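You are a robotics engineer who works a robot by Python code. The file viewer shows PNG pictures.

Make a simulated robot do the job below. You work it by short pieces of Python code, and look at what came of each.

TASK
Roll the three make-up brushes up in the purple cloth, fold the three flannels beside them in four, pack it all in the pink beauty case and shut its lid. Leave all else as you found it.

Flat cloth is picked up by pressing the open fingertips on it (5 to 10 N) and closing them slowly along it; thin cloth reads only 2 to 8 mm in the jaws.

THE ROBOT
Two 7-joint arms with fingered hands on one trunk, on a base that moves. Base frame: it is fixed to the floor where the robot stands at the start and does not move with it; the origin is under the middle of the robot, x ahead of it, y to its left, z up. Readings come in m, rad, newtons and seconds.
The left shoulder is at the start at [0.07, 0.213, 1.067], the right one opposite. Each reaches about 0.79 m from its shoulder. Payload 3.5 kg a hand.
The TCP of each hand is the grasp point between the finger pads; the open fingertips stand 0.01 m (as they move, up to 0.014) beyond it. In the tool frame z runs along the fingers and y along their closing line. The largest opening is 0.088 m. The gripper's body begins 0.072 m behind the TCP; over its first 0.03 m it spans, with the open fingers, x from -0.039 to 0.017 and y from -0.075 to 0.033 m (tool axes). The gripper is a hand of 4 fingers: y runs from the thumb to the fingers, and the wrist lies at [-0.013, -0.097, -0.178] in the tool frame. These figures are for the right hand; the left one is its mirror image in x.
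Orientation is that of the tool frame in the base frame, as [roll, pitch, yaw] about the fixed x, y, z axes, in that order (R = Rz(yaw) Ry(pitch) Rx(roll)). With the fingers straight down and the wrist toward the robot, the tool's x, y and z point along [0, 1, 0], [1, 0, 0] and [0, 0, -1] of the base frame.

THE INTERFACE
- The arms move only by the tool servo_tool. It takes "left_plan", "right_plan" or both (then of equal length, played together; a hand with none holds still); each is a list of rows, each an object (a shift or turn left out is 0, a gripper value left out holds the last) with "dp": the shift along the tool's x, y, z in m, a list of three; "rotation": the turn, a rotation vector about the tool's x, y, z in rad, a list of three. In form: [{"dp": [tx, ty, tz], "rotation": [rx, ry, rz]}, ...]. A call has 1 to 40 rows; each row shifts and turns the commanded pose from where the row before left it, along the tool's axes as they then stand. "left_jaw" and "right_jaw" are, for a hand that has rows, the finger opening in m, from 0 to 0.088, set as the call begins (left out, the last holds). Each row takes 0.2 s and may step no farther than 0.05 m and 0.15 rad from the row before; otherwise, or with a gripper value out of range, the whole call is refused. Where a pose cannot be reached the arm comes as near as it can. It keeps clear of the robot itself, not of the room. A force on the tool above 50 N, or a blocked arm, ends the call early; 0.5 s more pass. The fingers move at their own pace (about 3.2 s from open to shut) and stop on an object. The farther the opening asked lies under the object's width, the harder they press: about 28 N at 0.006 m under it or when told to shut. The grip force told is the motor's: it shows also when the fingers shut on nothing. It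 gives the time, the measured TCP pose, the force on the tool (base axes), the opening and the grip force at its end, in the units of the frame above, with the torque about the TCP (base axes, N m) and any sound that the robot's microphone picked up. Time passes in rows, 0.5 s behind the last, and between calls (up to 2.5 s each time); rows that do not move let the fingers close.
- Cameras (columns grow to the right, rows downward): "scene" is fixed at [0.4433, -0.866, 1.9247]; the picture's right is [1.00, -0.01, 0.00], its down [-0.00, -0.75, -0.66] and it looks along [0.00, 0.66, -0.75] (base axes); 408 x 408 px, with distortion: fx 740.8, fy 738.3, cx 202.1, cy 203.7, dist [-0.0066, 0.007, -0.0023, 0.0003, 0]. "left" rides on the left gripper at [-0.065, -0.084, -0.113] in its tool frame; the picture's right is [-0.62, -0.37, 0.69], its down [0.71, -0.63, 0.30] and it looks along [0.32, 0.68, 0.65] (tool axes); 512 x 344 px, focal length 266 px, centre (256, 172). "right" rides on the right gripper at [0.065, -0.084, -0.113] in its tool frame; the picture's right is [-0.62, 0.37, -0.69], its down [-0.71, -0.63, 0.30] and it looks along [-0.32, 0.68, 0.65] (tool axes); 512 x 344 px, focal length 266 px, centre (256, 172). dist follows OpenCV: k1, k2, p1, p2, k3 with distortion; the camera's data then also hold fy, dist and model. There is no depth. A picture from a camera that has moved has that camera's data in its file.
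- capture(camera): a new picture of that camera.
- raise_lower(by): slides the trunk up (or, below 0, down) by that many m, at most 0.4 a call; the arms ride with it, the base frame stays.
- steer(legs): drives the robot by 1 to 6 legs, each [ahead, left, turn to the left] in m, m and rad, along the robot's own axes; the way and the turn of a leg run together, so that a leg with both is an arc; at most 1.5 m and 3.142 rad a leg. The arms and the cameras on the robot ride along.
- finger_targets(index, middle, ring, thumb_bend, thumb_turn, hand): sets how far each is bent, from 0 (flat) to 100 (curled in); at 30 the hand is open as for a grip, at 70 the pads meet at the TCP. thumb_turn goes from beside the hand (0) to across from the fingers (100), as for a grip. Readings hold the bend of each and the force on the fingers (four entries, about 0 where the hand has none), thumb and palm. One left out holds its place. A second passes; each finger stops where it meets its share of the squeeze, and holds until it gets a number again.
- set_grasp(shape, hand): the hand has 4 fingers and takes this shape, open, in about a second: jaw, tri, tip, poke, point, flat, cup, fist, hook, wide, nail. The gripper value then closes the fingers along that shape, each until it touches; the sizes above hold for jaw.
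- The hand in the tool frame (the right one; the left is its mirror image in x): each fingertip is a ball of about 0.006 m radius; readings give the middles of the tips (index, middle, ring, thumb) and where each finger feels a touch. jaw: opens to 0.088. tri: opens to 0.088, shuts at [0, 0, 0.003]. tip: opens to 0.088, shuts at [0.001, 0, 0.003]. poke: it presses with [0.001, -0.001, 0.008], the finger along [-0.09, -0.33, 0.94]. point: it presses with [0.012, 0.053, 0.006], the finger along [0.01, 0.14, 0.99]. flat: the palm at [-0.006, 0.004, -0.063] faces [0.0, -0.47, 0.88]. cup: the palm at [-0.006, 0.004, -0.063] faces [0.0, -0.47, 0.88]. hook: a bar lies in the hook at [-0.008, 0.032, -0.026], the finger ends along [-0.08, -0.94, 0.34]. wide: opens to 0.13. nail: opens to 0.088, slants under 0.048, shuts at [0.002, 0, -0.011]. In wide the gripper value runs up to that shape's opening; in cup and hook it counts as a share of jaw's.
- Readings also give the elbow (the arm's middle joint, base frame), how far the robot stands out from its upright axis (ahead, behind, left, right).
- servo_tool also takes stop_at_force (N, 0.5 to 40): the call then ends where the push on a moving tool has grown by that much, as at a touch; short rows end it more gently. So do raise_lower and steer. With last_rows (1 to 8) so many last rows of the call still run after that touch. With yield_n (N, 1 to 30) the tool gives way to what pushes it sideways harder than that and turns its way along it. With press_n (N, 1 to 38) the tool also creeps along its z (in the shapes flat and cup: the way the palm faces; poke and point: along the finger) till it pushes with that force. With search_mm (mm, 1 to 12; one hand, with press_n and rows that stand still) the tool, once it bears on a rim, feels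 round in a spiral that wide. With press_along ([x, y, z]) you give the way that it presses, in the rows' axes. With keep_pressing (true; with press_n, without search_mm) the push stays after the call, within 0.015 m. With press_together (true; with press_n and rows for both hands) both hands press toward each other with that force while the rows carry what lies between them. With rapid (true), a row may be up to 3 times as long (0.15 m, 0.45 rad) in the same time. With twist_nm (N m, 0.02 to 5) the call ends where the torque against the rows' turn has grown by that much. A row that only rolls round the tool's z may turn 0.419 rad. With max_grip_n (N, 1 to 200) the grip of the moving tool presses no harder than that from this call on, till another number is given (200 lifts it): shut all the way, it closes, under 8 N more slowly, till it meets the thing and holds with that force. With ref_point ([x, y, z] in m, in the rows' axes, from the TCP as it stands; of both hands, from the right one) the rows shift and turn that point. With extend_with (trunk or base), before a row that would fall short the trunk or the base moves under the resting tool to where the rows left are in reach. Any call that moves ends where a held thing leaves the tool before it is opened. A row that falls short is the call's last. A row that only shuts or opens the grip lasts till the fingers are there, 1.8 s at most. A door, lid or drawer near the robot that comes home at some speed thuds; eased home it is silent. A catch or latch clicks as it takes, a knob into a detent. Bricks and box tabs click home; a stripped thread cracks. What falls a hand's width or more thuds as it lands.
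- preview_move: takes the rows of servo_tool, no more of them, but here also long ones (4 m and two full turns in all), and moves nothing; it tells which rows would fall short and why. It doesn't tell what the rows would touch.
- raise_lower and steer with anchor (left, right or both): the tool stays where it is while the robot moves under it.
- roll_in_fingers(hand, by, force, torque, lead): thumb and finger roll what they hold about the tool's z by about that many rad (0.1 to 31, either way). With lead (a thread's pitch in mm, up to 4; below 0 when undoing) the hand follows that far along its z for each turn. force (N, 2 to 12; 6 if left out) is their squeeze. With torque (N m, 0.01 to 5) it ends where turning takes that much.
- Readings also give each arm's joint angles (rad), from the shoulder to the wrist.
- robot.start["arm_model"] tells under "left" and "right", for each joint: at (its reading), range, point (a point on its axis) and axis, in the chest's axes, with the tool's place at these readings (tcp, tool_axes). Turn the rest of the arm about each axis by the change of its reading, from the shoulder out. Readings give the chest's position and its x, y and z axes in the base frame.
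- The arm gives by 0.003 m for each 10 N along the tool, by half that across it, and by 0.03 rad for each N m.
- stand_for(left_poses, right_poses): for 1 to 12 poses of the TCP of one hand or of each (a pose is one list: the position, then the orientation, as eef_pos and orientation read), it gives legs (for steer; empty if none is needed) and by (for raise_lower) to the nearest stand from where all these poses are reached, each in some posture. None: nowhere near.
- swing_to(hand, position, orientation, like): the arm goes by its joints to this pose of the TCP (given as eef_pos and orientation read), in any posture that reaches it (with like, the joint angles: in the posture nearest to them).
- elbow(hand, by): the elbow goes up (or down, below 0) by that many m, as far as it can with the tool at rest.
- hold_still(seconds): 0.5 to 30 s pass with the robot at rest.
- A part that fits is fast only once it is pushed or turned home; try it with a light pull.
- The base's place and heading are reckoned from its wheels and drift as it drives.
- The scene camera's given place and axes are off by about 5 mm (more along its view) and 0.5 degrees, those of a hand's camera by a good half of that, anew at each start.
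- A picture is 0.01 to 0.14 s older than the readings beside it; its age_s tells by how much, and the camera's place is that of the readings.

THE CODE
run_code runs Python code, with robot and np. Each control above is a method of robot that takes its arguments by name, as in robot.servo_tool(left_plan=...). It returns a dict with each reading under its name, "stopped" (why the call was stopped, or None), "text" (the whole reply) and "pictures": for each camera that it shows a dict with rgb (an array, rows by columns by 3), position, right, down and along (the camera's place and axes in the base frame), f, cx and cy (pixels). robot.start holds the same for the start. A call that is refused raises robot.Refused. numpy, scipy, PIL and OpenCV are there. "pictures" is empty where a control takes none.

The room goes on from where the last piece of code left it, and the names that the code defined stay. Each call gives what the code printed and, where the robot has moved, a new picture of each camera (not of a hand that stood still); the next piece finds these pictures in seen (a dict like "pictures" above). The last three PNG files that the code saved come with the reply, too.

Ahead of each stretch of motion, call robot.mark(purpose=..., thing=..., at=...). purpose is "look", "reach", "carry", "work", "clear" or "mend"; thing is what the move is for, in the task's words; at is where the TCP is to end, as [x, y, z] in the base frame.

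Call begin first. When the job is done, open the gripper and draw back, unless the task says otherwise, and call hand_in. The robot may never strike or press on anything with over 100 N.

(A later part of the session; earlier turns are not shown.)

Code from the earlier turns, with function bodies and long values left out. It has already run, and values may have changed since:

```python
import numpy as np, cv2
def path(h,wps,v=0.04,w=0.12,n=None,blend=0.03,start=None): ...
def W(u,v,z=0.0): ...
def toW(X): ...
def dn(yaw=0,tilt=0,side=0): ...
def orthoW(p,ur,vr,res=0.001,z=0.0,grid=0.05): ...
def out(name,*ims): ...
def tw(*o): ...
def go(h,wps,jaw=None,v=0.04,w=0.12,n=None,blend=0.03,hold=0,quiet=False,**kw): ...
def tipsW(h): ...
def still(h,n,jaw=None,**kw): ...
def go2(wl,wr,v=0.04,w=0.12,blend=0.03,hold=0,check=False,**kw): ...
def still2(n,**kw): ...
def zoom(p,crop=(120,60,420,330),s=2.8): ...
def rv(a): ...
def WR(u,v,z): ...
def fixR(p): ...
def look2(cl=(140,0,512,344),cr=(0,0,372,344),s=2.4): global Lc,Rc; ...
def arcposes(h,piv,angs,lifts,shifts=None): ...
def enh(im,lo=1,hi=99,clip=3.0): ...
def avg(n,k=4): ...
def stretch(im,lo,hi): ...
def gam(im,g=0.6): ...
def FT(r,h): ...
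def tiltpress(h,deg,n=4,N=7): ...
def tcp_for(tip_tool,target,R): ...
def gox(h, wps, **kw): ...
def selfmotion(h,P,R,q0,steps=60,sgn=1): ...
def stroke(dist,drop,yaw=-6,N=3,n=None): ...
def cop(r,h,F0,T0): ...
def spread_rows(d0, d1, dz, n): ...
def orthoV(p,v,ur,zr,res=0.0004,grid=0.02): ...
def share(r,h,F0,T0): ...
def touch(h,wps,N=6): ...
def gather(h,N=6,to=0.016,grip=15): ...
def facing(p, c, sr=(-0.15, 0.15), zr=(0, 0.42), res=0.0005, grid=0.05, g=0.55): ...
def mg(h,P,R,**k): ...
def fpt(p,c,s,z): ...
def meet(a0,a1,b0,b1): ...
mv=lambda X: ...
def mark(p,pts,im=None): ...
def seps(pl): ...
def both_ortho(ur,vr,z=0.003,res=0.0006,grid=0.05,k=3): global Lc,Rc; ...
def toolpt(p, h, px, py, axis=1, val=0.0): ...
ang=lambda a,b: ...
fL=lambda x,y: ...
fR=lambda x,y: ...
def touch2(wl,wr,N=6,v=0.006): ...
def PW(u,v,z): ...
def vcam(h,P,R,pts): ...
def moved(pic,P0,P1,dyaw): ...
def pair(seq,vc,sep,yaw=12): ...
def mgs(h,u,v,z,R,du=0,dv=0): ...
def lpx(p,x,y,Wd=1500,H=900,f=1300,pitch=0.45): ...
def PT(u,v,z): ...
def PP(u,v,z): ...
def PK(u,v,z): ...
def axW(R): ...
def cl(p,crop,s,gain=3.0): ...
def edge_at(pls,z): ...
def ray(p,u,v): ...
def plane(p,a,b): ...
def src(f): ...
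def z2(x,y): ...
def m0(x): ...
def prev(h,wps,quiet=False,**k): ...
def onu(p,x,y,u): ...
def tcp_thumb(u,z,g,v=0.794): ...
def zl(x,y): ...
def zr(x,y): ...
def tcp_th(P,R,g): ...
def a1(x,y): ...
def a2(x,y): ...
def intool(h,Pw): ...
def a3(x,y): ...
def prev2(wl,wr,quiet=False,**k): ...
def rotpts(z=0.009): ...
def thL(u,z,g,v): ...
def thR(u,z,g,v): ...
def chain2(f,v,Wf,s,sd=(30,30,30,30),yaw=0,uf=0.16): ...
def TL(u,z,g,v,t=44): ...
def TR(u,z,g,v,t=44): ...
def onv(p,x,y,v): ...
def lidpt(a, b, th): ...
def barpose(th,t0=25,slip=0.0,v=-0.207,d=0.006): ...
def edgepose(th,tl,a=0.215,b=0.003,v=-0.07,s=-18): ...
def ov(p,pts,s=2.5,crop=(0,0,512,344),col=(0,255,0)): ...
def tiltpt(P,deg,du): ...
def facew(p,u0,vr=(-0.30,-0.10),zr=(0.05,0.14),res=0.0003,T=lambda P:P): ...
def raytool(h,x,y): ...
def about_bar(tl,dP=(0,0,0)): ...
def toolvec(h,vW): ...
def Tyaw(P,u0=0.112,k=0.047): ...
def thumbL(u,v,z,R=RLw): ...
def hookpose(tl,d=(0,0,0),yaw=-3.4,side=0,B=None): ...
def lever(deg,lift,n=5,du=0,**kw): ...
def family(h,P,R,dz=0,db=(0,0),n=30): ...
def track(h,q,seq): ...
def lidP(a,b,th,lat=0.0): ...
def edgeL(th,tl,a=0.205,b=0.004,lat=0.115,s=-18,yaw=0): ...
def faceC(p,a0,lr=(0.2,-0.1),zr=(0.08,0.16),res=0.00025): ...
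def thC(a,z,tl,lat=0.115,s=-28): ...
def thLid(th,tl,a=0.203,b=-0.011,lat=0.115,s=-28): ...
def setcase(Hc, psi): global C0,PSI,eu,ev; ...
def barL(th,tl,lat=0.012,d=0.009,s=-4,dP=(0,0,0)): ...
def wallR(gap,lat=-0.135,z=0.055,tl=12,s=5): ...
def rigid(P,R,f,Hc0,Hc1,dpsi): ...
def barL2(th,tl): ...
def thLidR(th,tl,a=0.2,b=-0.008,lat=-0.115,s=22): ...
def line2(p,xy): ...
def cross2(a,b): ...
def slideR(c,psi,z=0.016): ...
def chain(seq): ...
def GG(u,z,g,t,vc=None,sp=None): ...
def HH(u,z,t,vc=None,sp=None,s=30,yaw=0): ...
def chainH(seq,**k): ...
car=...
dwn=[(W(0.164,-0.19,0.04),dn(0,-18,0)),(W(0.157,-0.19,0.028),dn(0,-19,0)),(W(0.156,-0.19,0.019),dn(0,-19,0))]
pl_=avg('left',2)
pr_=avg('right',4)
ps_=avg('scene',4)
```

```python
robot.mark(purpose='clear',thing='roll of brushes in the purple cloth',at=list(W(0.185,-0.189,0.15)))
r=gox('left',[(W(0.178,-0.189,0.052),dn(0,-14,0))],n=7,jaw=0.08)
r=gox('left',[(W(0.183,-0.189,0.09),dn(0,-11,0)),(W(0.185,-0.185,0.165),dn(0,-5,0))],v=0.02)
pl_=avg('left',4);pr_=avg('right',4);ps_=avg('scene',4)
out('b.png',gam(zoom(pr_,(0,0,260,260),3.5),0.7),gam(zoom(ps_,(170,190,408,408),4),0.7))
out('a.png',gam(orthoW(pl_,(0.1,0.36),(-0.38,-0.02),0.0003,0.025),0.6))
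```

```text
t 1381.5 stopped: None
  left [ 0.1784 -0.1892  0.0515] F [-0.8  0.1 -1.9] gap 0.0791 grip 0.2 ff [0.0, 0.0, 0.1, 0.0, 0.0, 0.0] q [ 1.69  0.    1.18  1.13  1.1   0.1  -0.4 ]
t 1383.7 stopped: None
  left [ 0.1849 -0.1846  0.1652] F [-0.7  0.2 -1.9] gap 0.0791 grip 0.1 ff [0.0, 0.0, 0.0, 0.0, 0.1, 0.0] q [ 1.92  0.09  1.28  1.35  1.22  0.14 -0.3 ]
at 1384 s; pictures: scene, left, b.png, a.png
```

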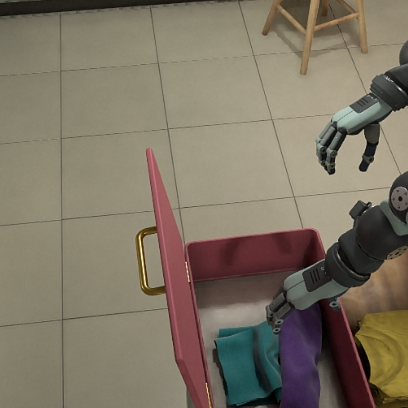

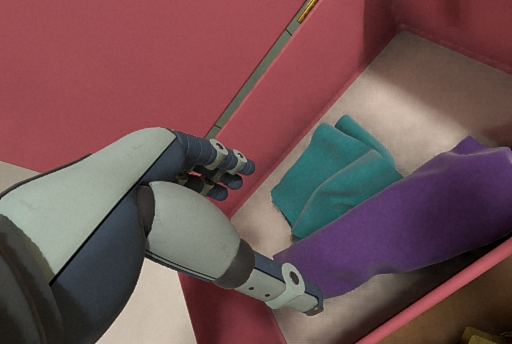

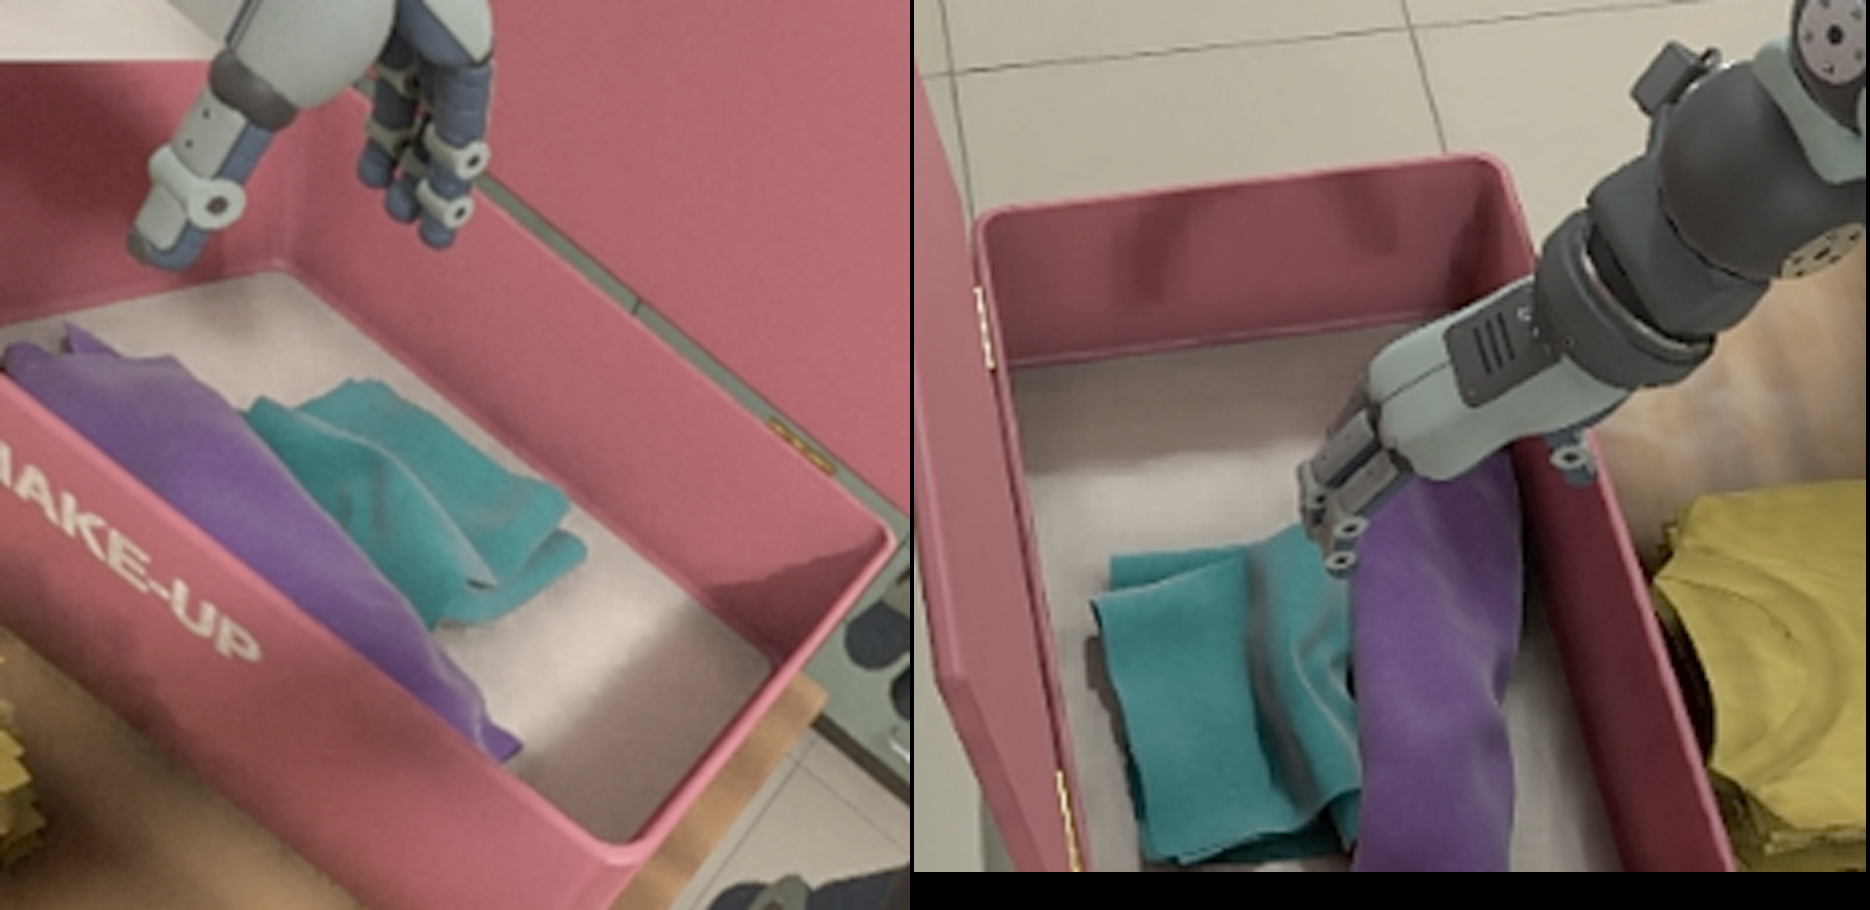

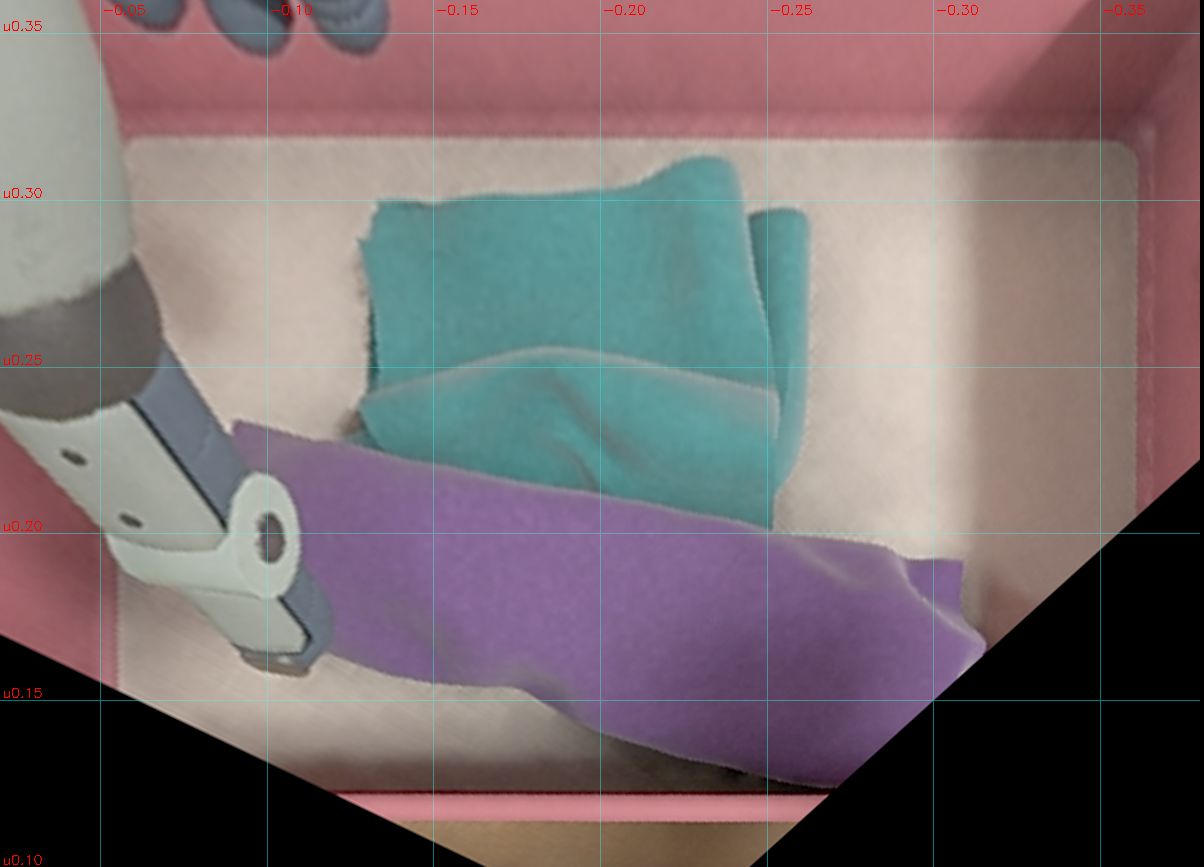

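```python
pl_=avg('left',8);pr_=avg('right',8);ps_=avg('scene',8)
out('a.png',gam(zoom(pl_,(250,100,512,330),4),0.6),gam(zoom(pr_,(0,70,190,230),4.8),0.6))
out('b.png',gam(zoom(ps_,(200,290,350,408),7),0.6))
```

```text
at 1384 s; pictures: a.png, b.png
```

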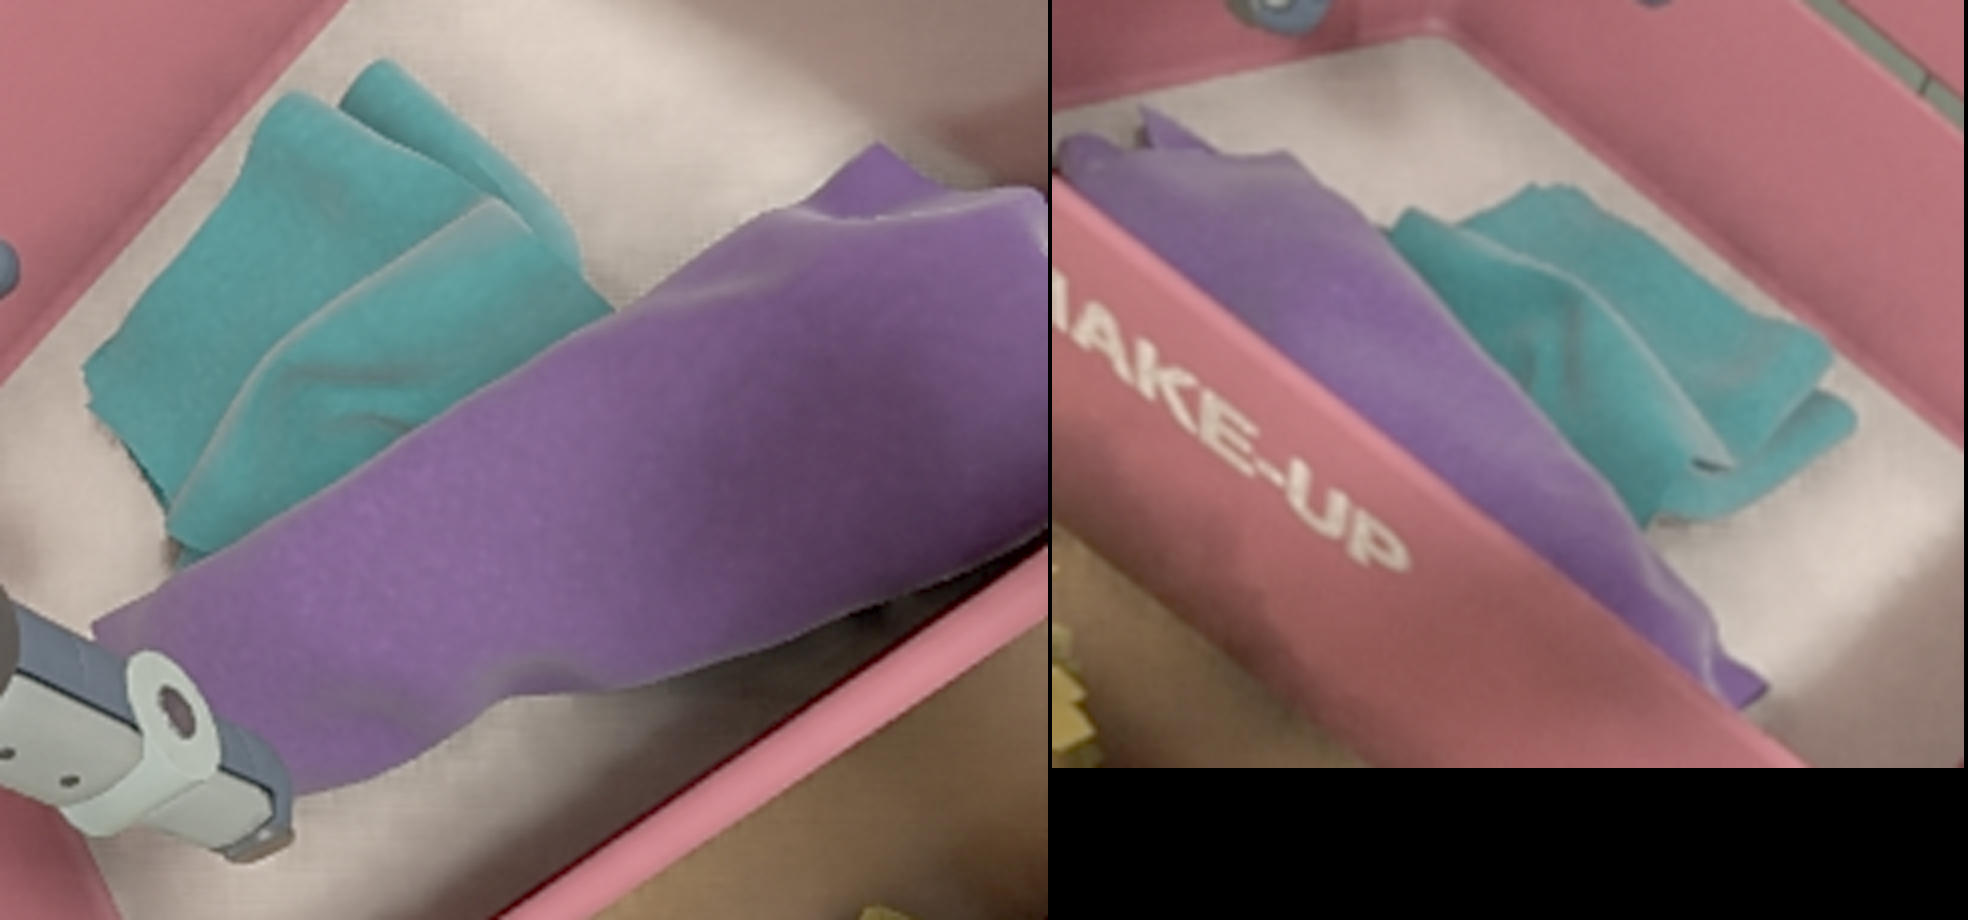

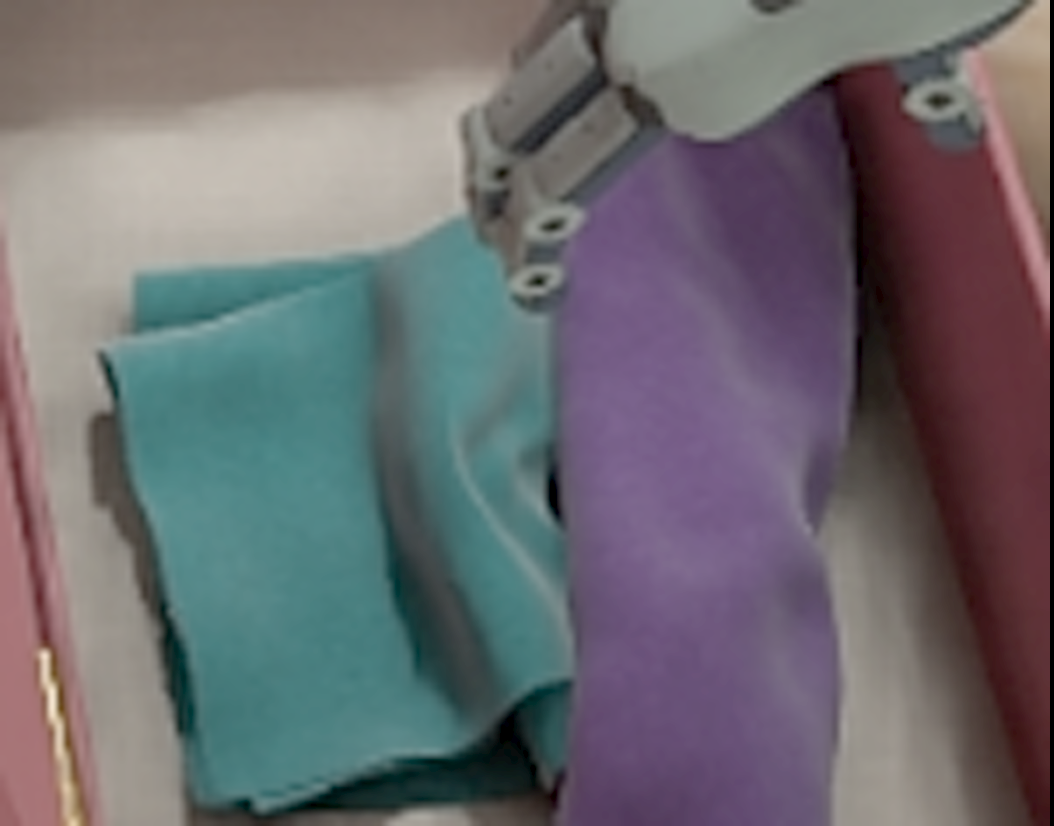

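```python
Rm=dn(-5,-14,0)
w1=[(W(0.222,-0.173,0.11),dn(-3,-10,0)),(W(0.229,-0.172,0.07),Rm),(W(0.229,-0.172,0.05),Rm)]
print(prev('left',w1+[(W(0.229,-0.172,0.02),Rm),(W(0.197,-0.17,0.02),Rm)],quiet=True))
robot.mark(purpose='mend',thing='teal flannel and roll in the case',at=list(W(0.197,-0.17,0.021)))
r=go('left',w1,jaw=0.0,max_grip_n=6,n=14,blend=0.015,quiet=True)
r=go('left',[(W(0.228,-0.172,0.017),Rm)],v=0.004,stop_at_force=1.5)
print(tipsW('left').round(4))
pl_=avg('left',3);pr_=avg('right',3);ps_=avg('scene',4)
out('a.png',gam(zoom(pl_,(100,30,512,344),2.4),0.6),gam(zoom(pr_,(0,70,190,230),4.6),0.6))
```

```text
every row is in reach
t 1389.7 stopped: stopped in row 10 (left hand): the force on the tool changed by as much as was asked; the commanded pose now lies on the row's line, as far along as the tool got
  left [ 0.2281 -0.172   0.0198] F [-0.5  0.2 -0.5] gap 0.0 grip 6.3 ff [0.0, 0.0, 0.0, 0.0, 0.0, 0.1] q [ 1.6  -0.1   1.03  0.74  0.94 -0.1  -0.66]
[[ 0.2278 -0.178   0.0165]
 [ 0.2266 -0.1626  0.0164]
 [ 0.2283 -0.1491  0.0198]
 [ 0.2229 -0.1714  0.0169]]
at 1390 s; pictures: scene, left, a.png
```

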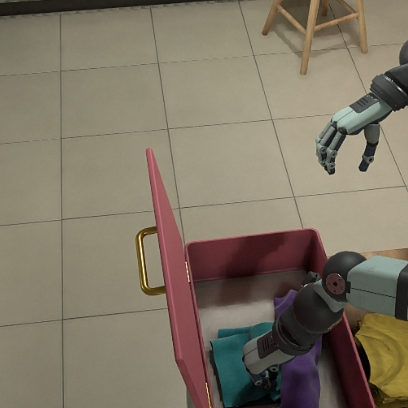

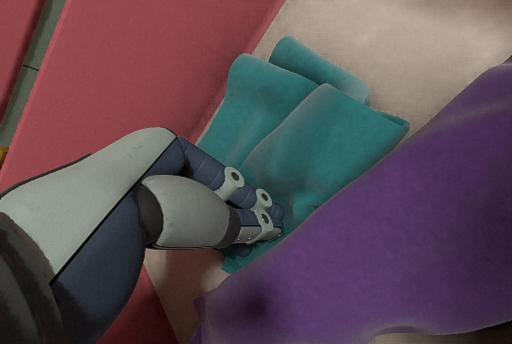

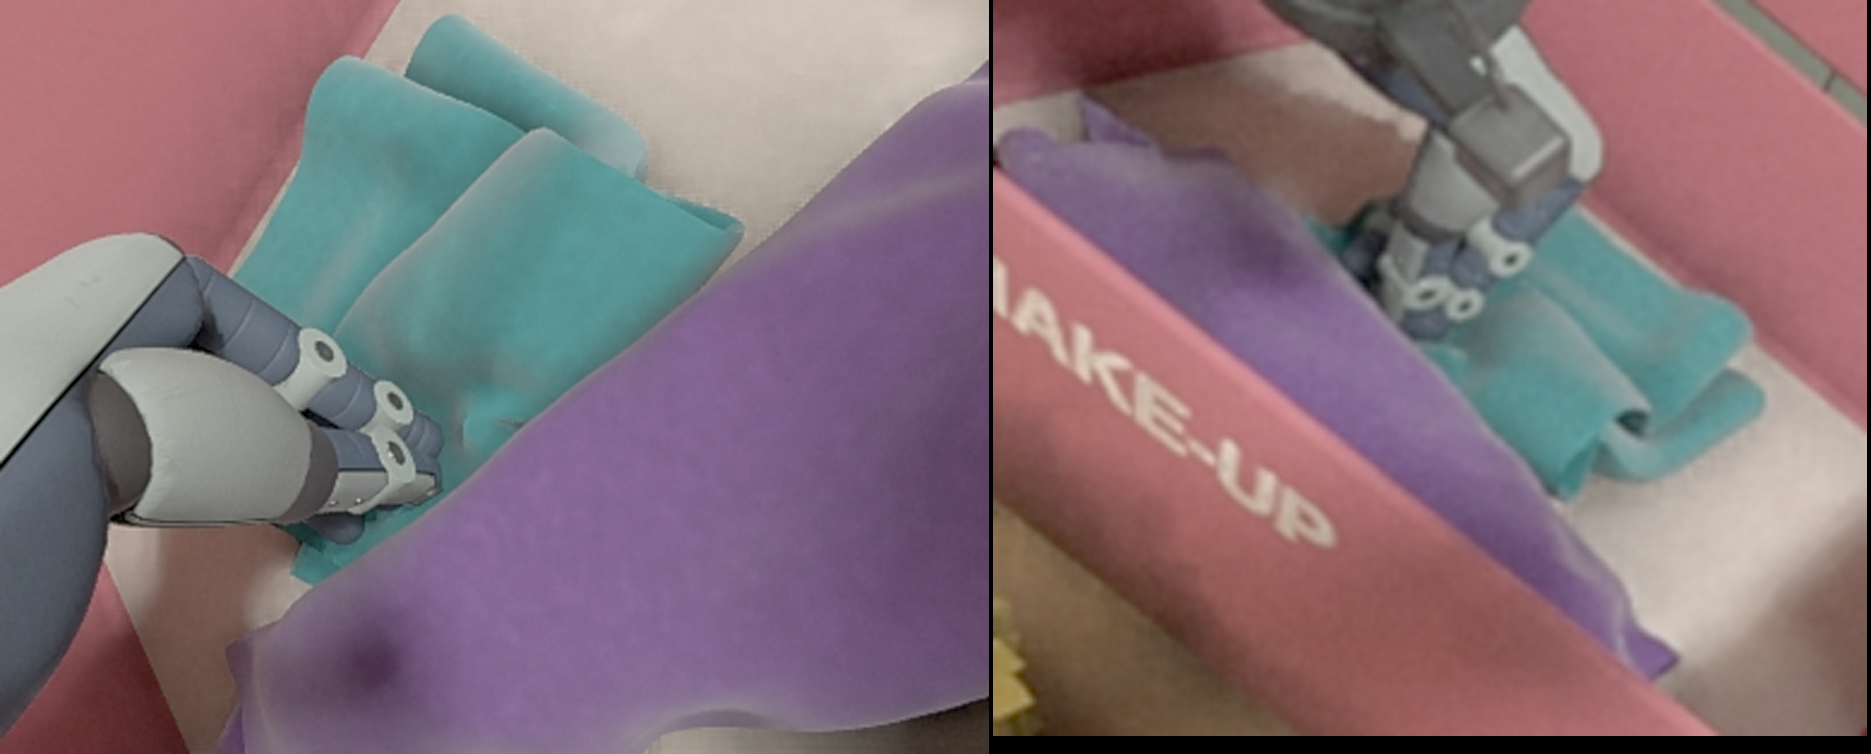

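```python
r=go('left',[(W(0.197,-0.171,0.0195),Rm)],v=0.0035,press_n=1.8)
print(tipsW('left').round(4))
pl_=avg('left',3);pr_=avg('right',3);ps_=avg('scene',4)
out('a.png',gam(zoom(pl_,(100,0,512,344),2.4),0.6),gam(zoom(pr_,(0,70,190,230),4.6),0.6))
```

```text
t 1392.2 stopped: None
  left [ 0.1968 -0.1713  0.0176] F [1.7 0.2 0.4] gap 0.0 grip 5.9 ff [0.1, 0.1, 0.0, 0.0, 0.0, 0.1] q [ 1.64  0.02  1.08  1.04  0.95  0.04 -0.56]
[[ 0.1963 -0.1774  0.0144]
 [ 0.1953 -0.1619  0.0141]
 [ 0.1971 -0.1484  0.0175]
 [ 0.1936 -0.1697  0.016 ]]
at 1392 s; pictures: scene, left, a.png
```

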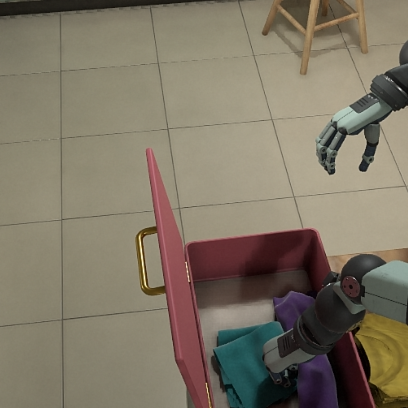

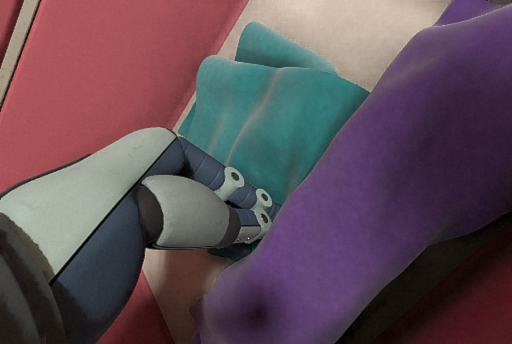

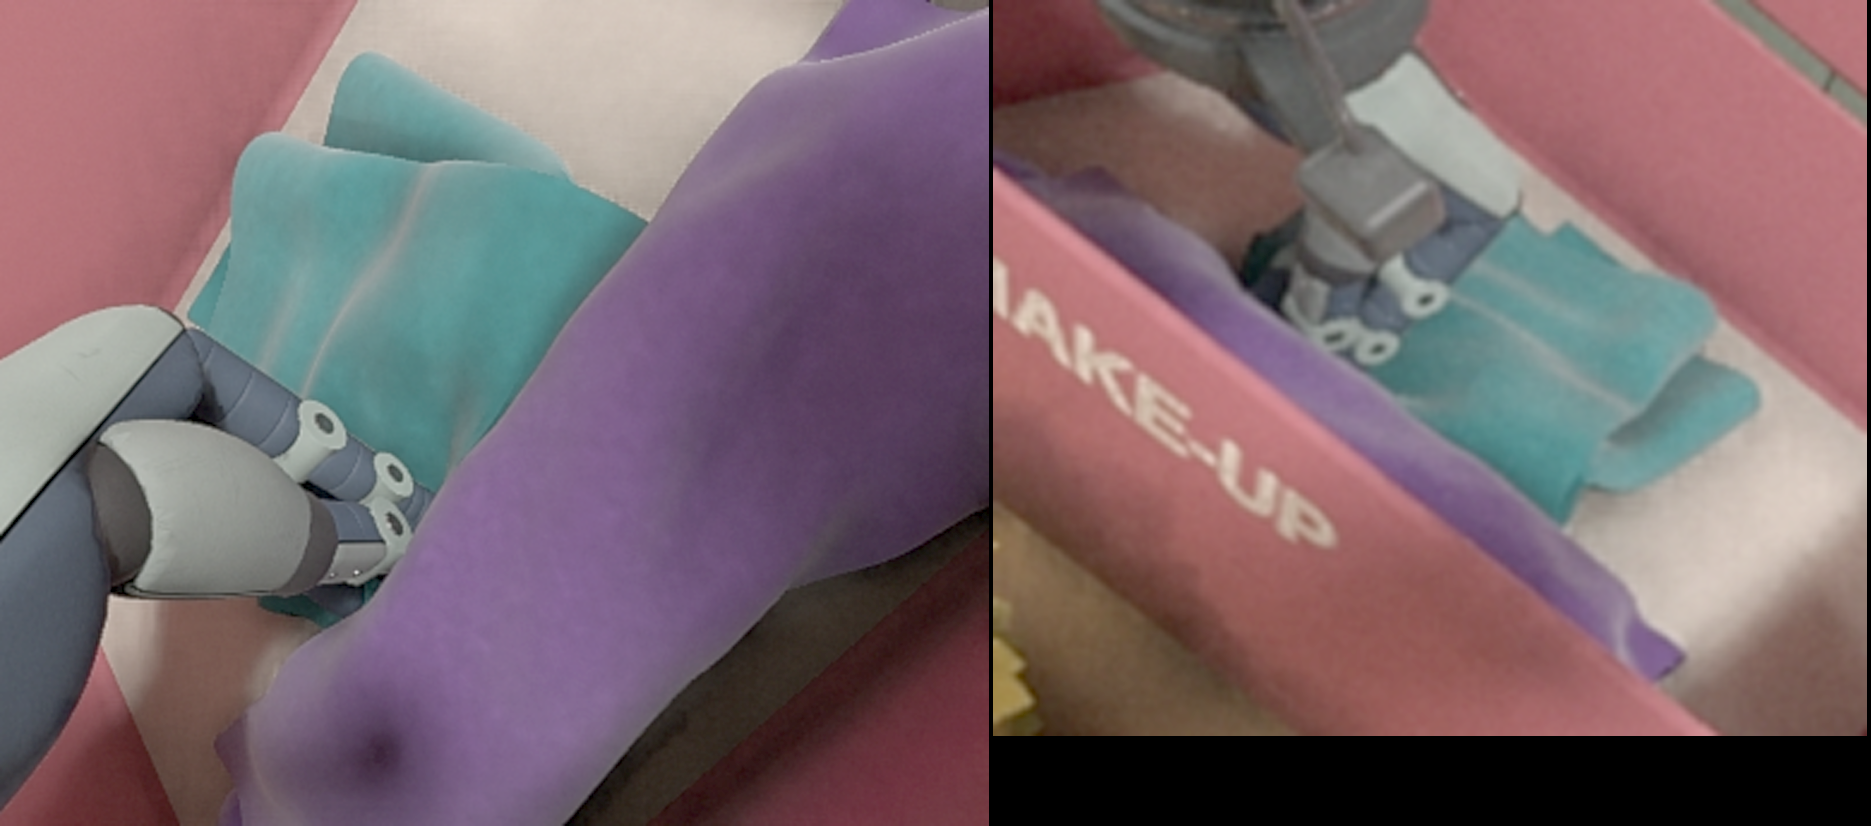

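```python
robot.mark(purpose='clear',thing='teal flannel and roll in the case',at=list(W(0.17,-0.15,0.2)))
r=go('left',[(W(0.198,-0.171,0.035),Rm),(W(0.203,-0.17,0.08),dn(-3,-11,0)),(W(0.185,-0.15,0.19),dn(0,-6,0))],v=0.02,blend=0.01)
pl_=avg('left',4);pr_=avg('right',4);ps_=avg('scene',4)
out('b.png',gam(zoom(pr_,(0,50,260,260),3.8),0.6),gam(zoom(ps_,(190,260,360,408),5.4),0.6))
out('a.png',gam(orthoW(pl_,(0.1,0.36),(-0.38,-0.02),0.0003,0.025),0.6))
```

```text
t 1394.7 stopped: None
  left [ 0.1839 -0.1485  0.1888] F [-1.   0.  -1.8] gap 0.0 grip 2.7 ff [0.0, 0.1, 0.0, 0.0, 0.0, 0.0] q [ 2.    0.19  1.24  1.43  1.2   0.07 -0.32]
at 1395 s; pictures: scene, left, b.png, a.png
```

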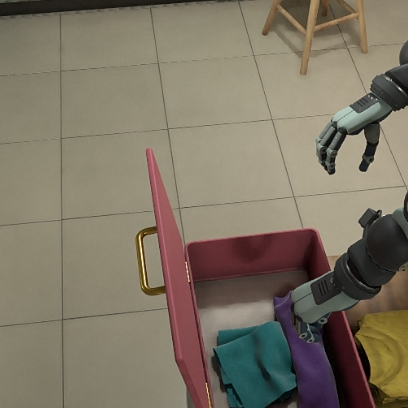

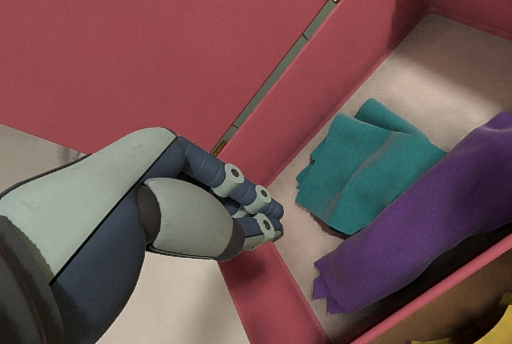

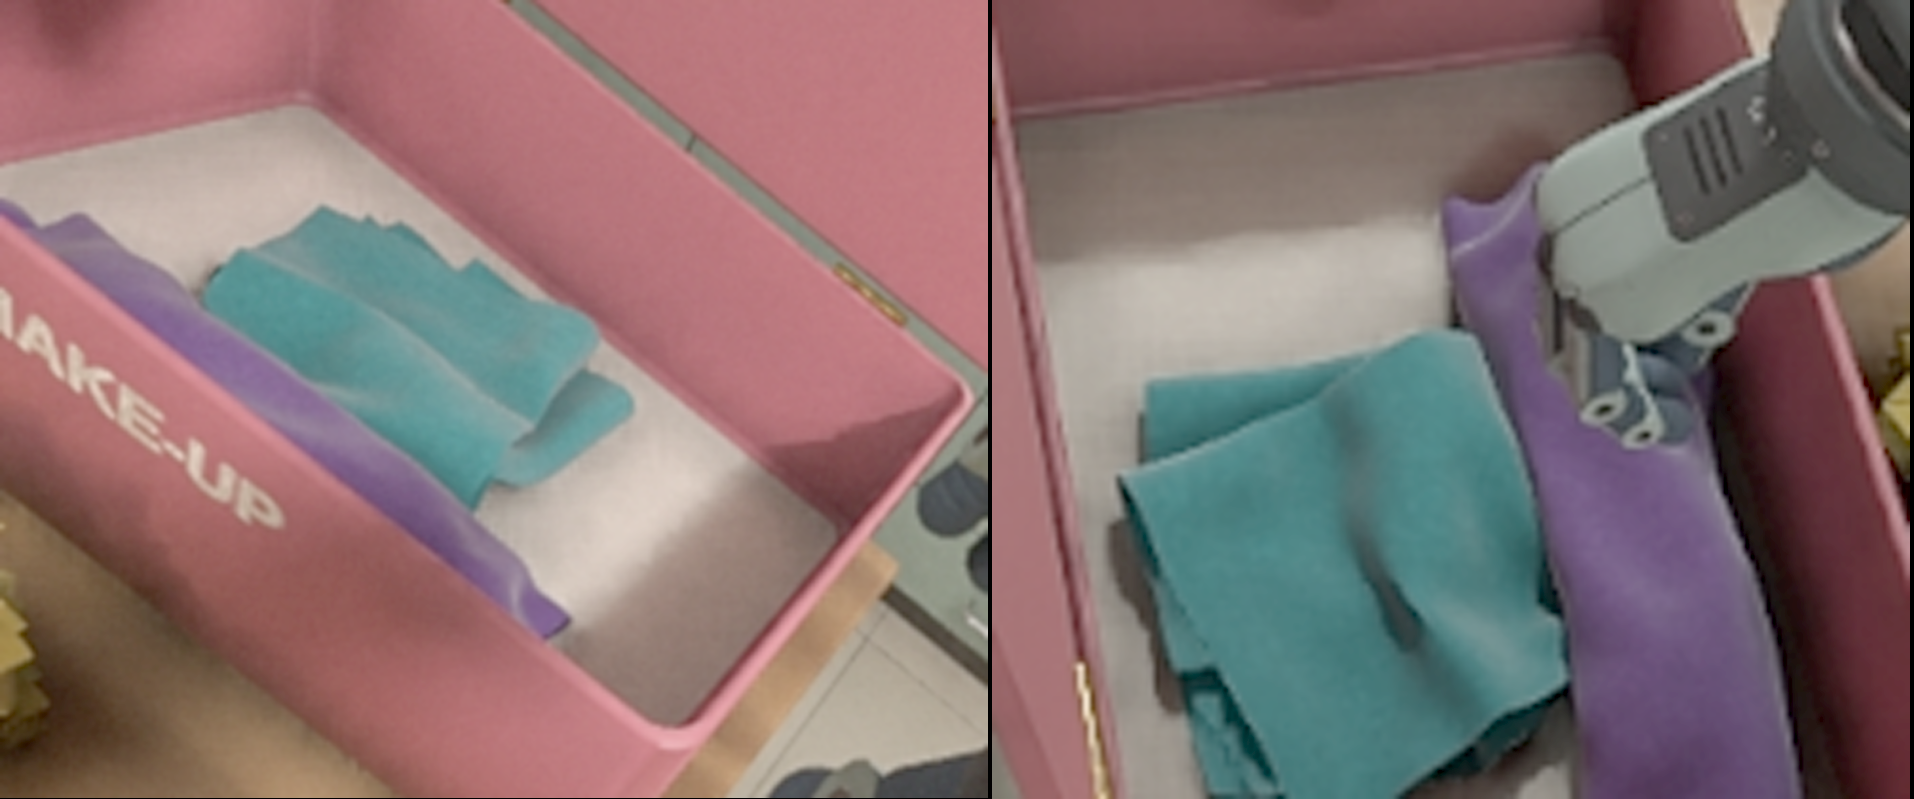

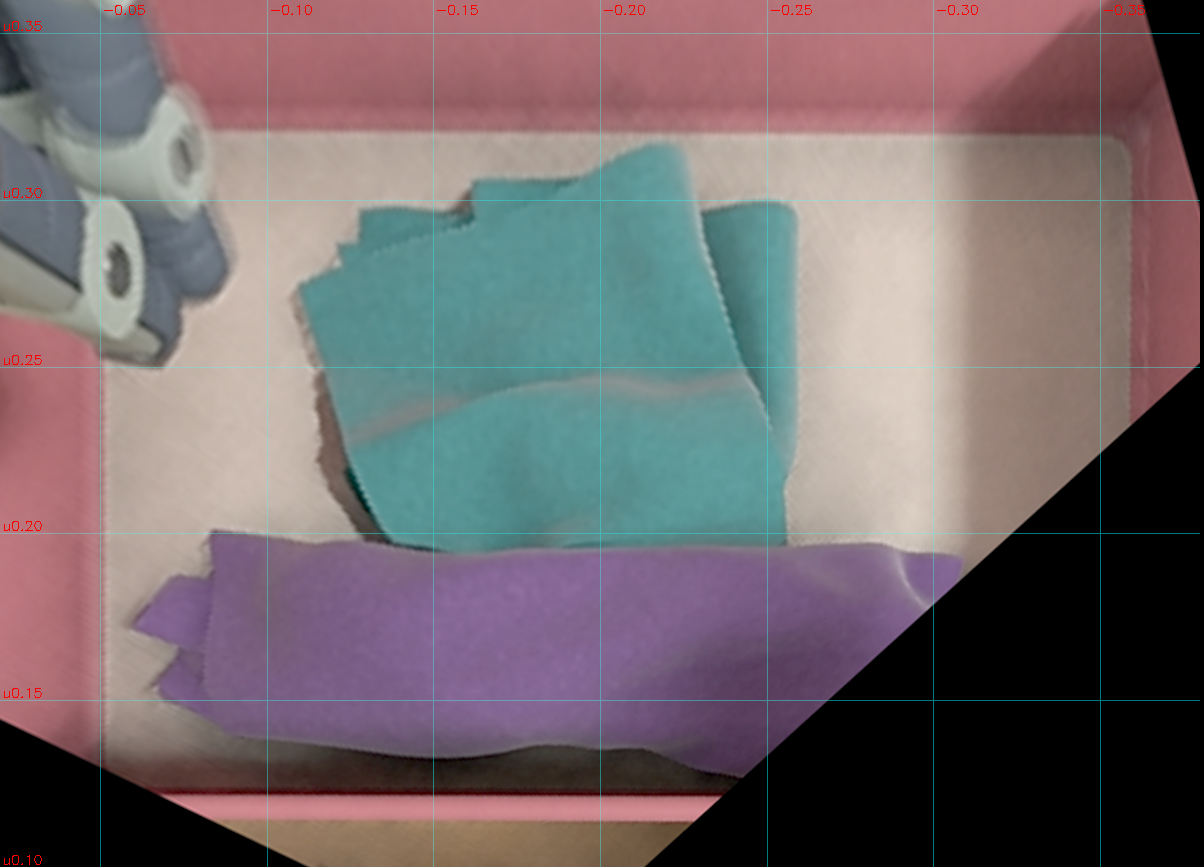

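```python
pl_=avg('left',10);pr_=avg('right',10);ps_=avg('scene',10)
A=gam(zoom(pl_,(285,85,455,245),5.5),0.6);B=gam(zoom(pr_,(40,90,180,200),6.5),0.6)
out('a.png',A,B)
out('b.png',gam(zoom(ps_,(205,310,305,408),9),0.6))
```

```text
at 1395 s; pictures: a.png, b.png
```

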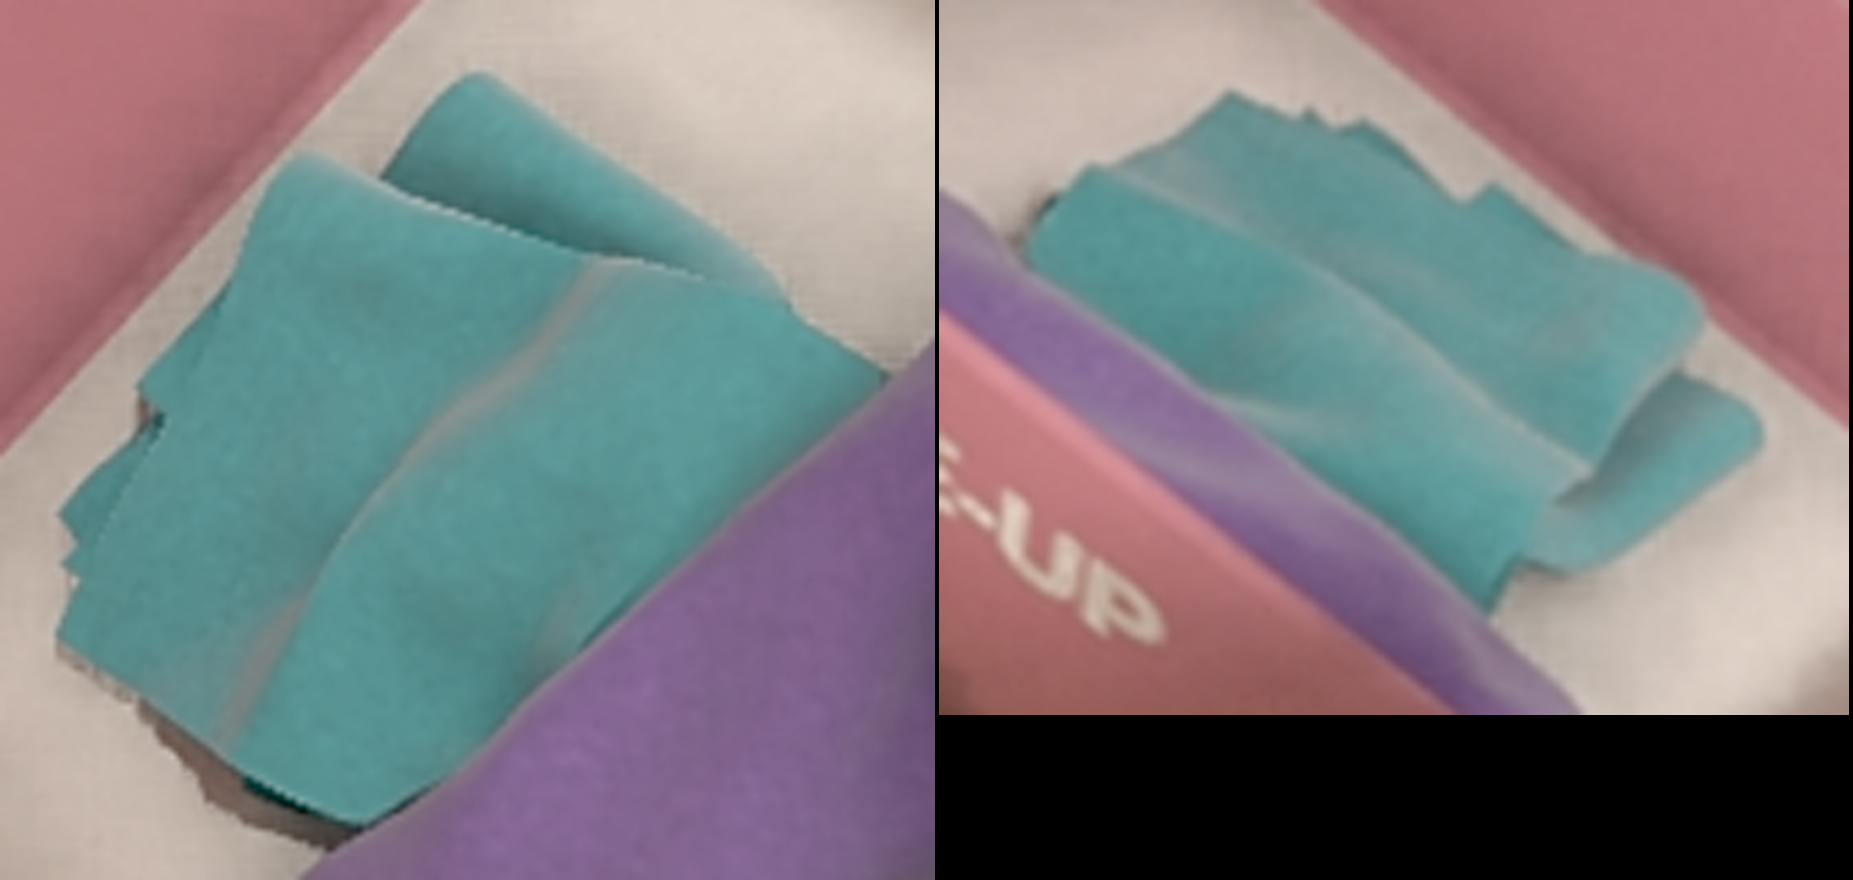

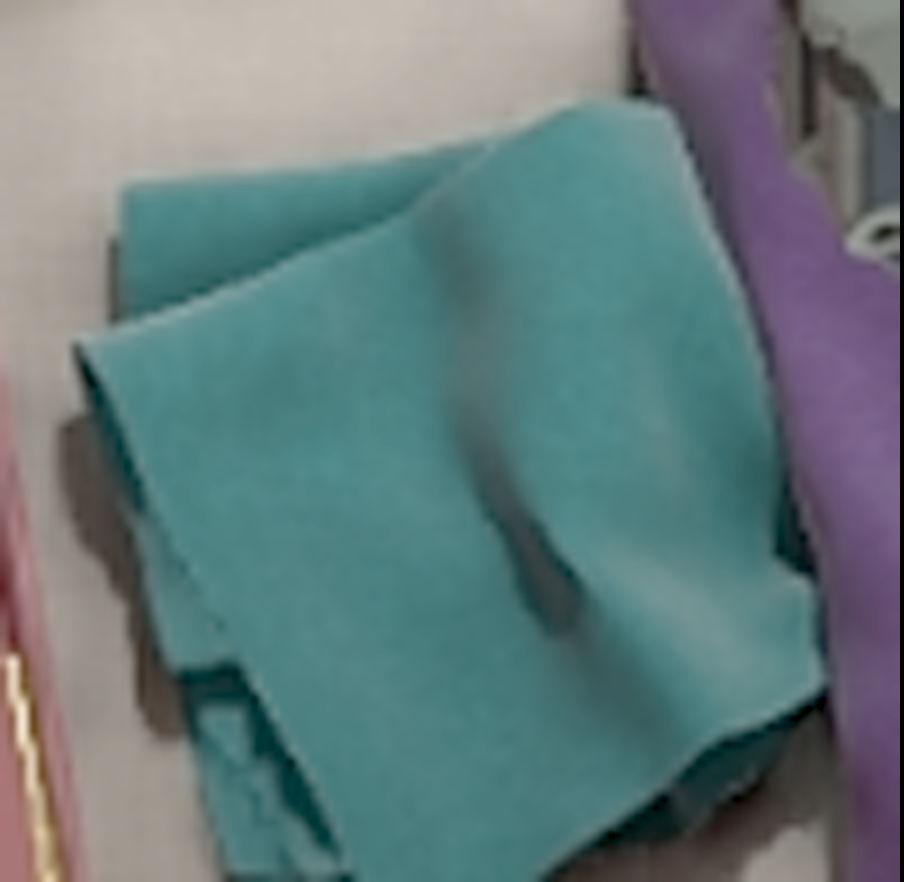

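```python
Lp=lambda x,y:(pl_,285+(x+0.5)/5.5-0.5,85+(y+0.5)/5.5-0.5)
Rp=lambda x,y:(pr_,40+(x-939+0.5)/6.5-0.5,90+(y+0.5)/6.5-0.5)
for nm,a,b in [('top corner',(58,635),(1231,92)),('c2',(64,565),(1310,109)),('c3',(60,512),(1362,120)),('pleat',(138,386),(1494,184)),('top loop end top',(292,158),(1655,262)),('top loop end out',(325,160),(1702,310)),('bot loop end',(478,72),(1755,415)),('ridge right',(610,258),(1550,490)),('ridge left',(235,765),(1092,166)),('spine right',(882,375),(1490,610))]:
    X,e=tw(Lp(*a),Rp(*b));print(nm,X.round(4),e)
for yaw,t,s in [(-65,0,0),(-65,5,15),(-65,8,22),(-75,8,22),(-55,8,10)]:
    print(yaw,t,s,mg('left',W(0.285,-0.215,0.028),dn(yaw,t,s)),mg('left',W(0.282,-0.255,0.028),dn(yaw-10,t,s)))
```

```text
top corner [ 0.2724 -0.1093  0.0252] [0.0017, 0.0017]
c2 [ 0.2845 -0.1208  0.0251] [0.0015, 0.0015]
c3 [ 0.2963 -0.1268  0.0223] [0.0023, 0.0023]
pleat [ 0.3014 -0.1621  0.0282] [0.0015, 0.0015]
top loop end top [ 0.2874 -0.2189  0.0591] [0.0044, 0.0044]
top loop end out [ 0.3    -0.2254  0.039 ] [0.0001, 0.0001]
bot loop end [ 0.288  -0.2555  0.0356] [0.0018, 0.0018]
ridge right [ 0.2399 -0.2414  0.0279] [0.0055, 0.0055]
ridge left [ 0.2165 -0.1288  0.0403] [0.0009, 0.0009]
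spine right [ 0.1973 -0.2551  0.029 ] [0.0009, 0.0009]
-65 0 0 None None
-65 5 15 (0.33, array([ 1.3 , -0.07,  1.93,  0.38,  0.76,  0.03, -2.57])) (0.14, array([ 1.37, -0.26,  0.6 ,  0.2 , -0.01, -0.68, -1.41]))
-65 8 22 (0.46, array([ 1.53,  0.06,  0.98,  0.89,  0.22, -0.06, -1.71])) (0.34, array([ 1.32, -0.06,  1.61,  0.52,  0.56, -0.14, -2.43]))
-75 8 22 (0.49, array([ 1.42,  0.08,  1.24,  0.75,  0.35, -0.23, -2.09])) (0.21, array([ 1.4 , -0.19,  0.46,  0.32, -0.31, -0.58, -1.37]))
-55 8 10 (0.23, array([ 1.65, -0.18,  0.22,  0.76, -0.25, -0.21, -0.75])) (0.22, array([ 1.42, -0.18,  0.94,  0.39,  0.25, -0.48, -1.59]))
at 1395 s; pictures: none, as the robot has not moved
```

```python
def camW(P,R,h='left'):
    s=-1 if h=='left' else 1
    return toW(P+R.apply([s*0.069,-0.092,-0.121])).round(3), toW(P+R.apply([-s*0.013,-0.097,-0.178])).round(3)
for yaw,t,s in [(-65,8,22),(-62,8,16),(-72,8,18),(-58,8,15)]:
    P=W(0.272,-0.218,0.033);print(yaw,t,s,camW(P,dn(yaw,t,s)))
Rp1=dn(-62,8,17);Rp2=dn(-71,8,19)
w1=[(W(0.23,-0.18,0.16),dn(-28,0,8)),(W(0.268,-0.215,0.10),Rp1),(W(0.272,-0.218,0.058),Rp1)]
w2=[(W(0.272,-0.218,0.033),Rp1),(W(0.277,-0.229,0.035),Rp1),(W(0.277,-0.252,0.04),Rp2)]
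print(robot.preview_move(left_plan=path('left',w1+w2,v=0.03))['text'][:400])
```

```text
-65 8 22 (array([ 0.129, -0.171,  0.106]), array([ 0.172, -0.133,  0.188]))
-62 8 16 (array([ 0.135, -0.172,  0.117]), array([ 0.183, -0.129,  0.192]))
-72 8 18 (array([ 0.142, -0.151,  0.113]), array([ 0.194, -0.117,  0.191]))
-58 8 15 (array([ 0.133, -0.181,  0.118]), array([ 0.18 , -0.134,  0.193]))
every row is in reach
left fingertips at the last pose, as now bent (base frame): [[0.514, -0.184, 0.878], [0.502, -0.192, 0.883], [0.491, -0.198, 0.89], [0.511, -0.194, 0.88]]
at 1395 s; pictures: scene
```

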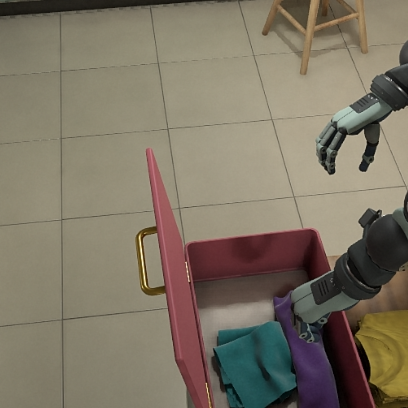

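```python
res=[]
for yaw in [-70,-78,-86]:
  for t in [0,5,10]:
    for s in [14,19,24]:
        P=W(0.274,-0.218,0.033);c,w_=camW(P,dn(yaw,t,s))
        d=np.hypot(c[0]-0.119,max(c[2]-0.116,0))
        if d<0.032: continue
        m1=mg('left',P,dn(yaw,t,s));m2=mg('left',W(0.277,-0.252,0.04),dn(yaw-3,t,s+1))
        print(yaw,t,s,c,round(d,3),m1 and m1[1][3],m2 and m2[1][3])
```

```text
-70 0 14 [ 0.152 -0.164  0.134] 0.038 0.59 0.38
-78 0 14 [ 0.161 -0.148  0.134] 0.046 0.51 None
-78 0 19 [ 0.153 -0.15   0.125] 0.035 0.63 0.51
-78 5 14 [ 0.159 -0.14   0.125] 0.041 0.6 0.2
-78 5 19 [ 0.151 -0.142  0.117] 0.032 0.76 0.49
-78 10 14 [ 0.157 -0.132  0.116] 0.038 0.41 0.35
-86 0 14 [ 0.172 -0.133  0.134] 0.056 None None
-86 0 19 [ 0.163 -0.134  0.125] 0.045 0.57 None
-86 0 24 [ 0.156 -0.134  0.115] 0.037 0.74 0.57
-86 5 14 [ 0.171 -0.125  0.125] 0.053 0.2 None
-86 5 19 [ 0.163 -0.126  0.117] 0.044 0.61 0.3
-86 5 24 [ 0.155 -0.127  0.107] 0.036 0.77 0.61
-86 10 14 [ 0.17  -0.117  0.116] 0.051 0.29 None
-86 10 19 [ 0.162 -0.119  0.108] 0.043 0.61 0.36
-86 10 24 [ 0.155 -0.121  0.098] 0.036 0.74 0.6
at 1395 s; pictures: none, as the robot has not moved
```

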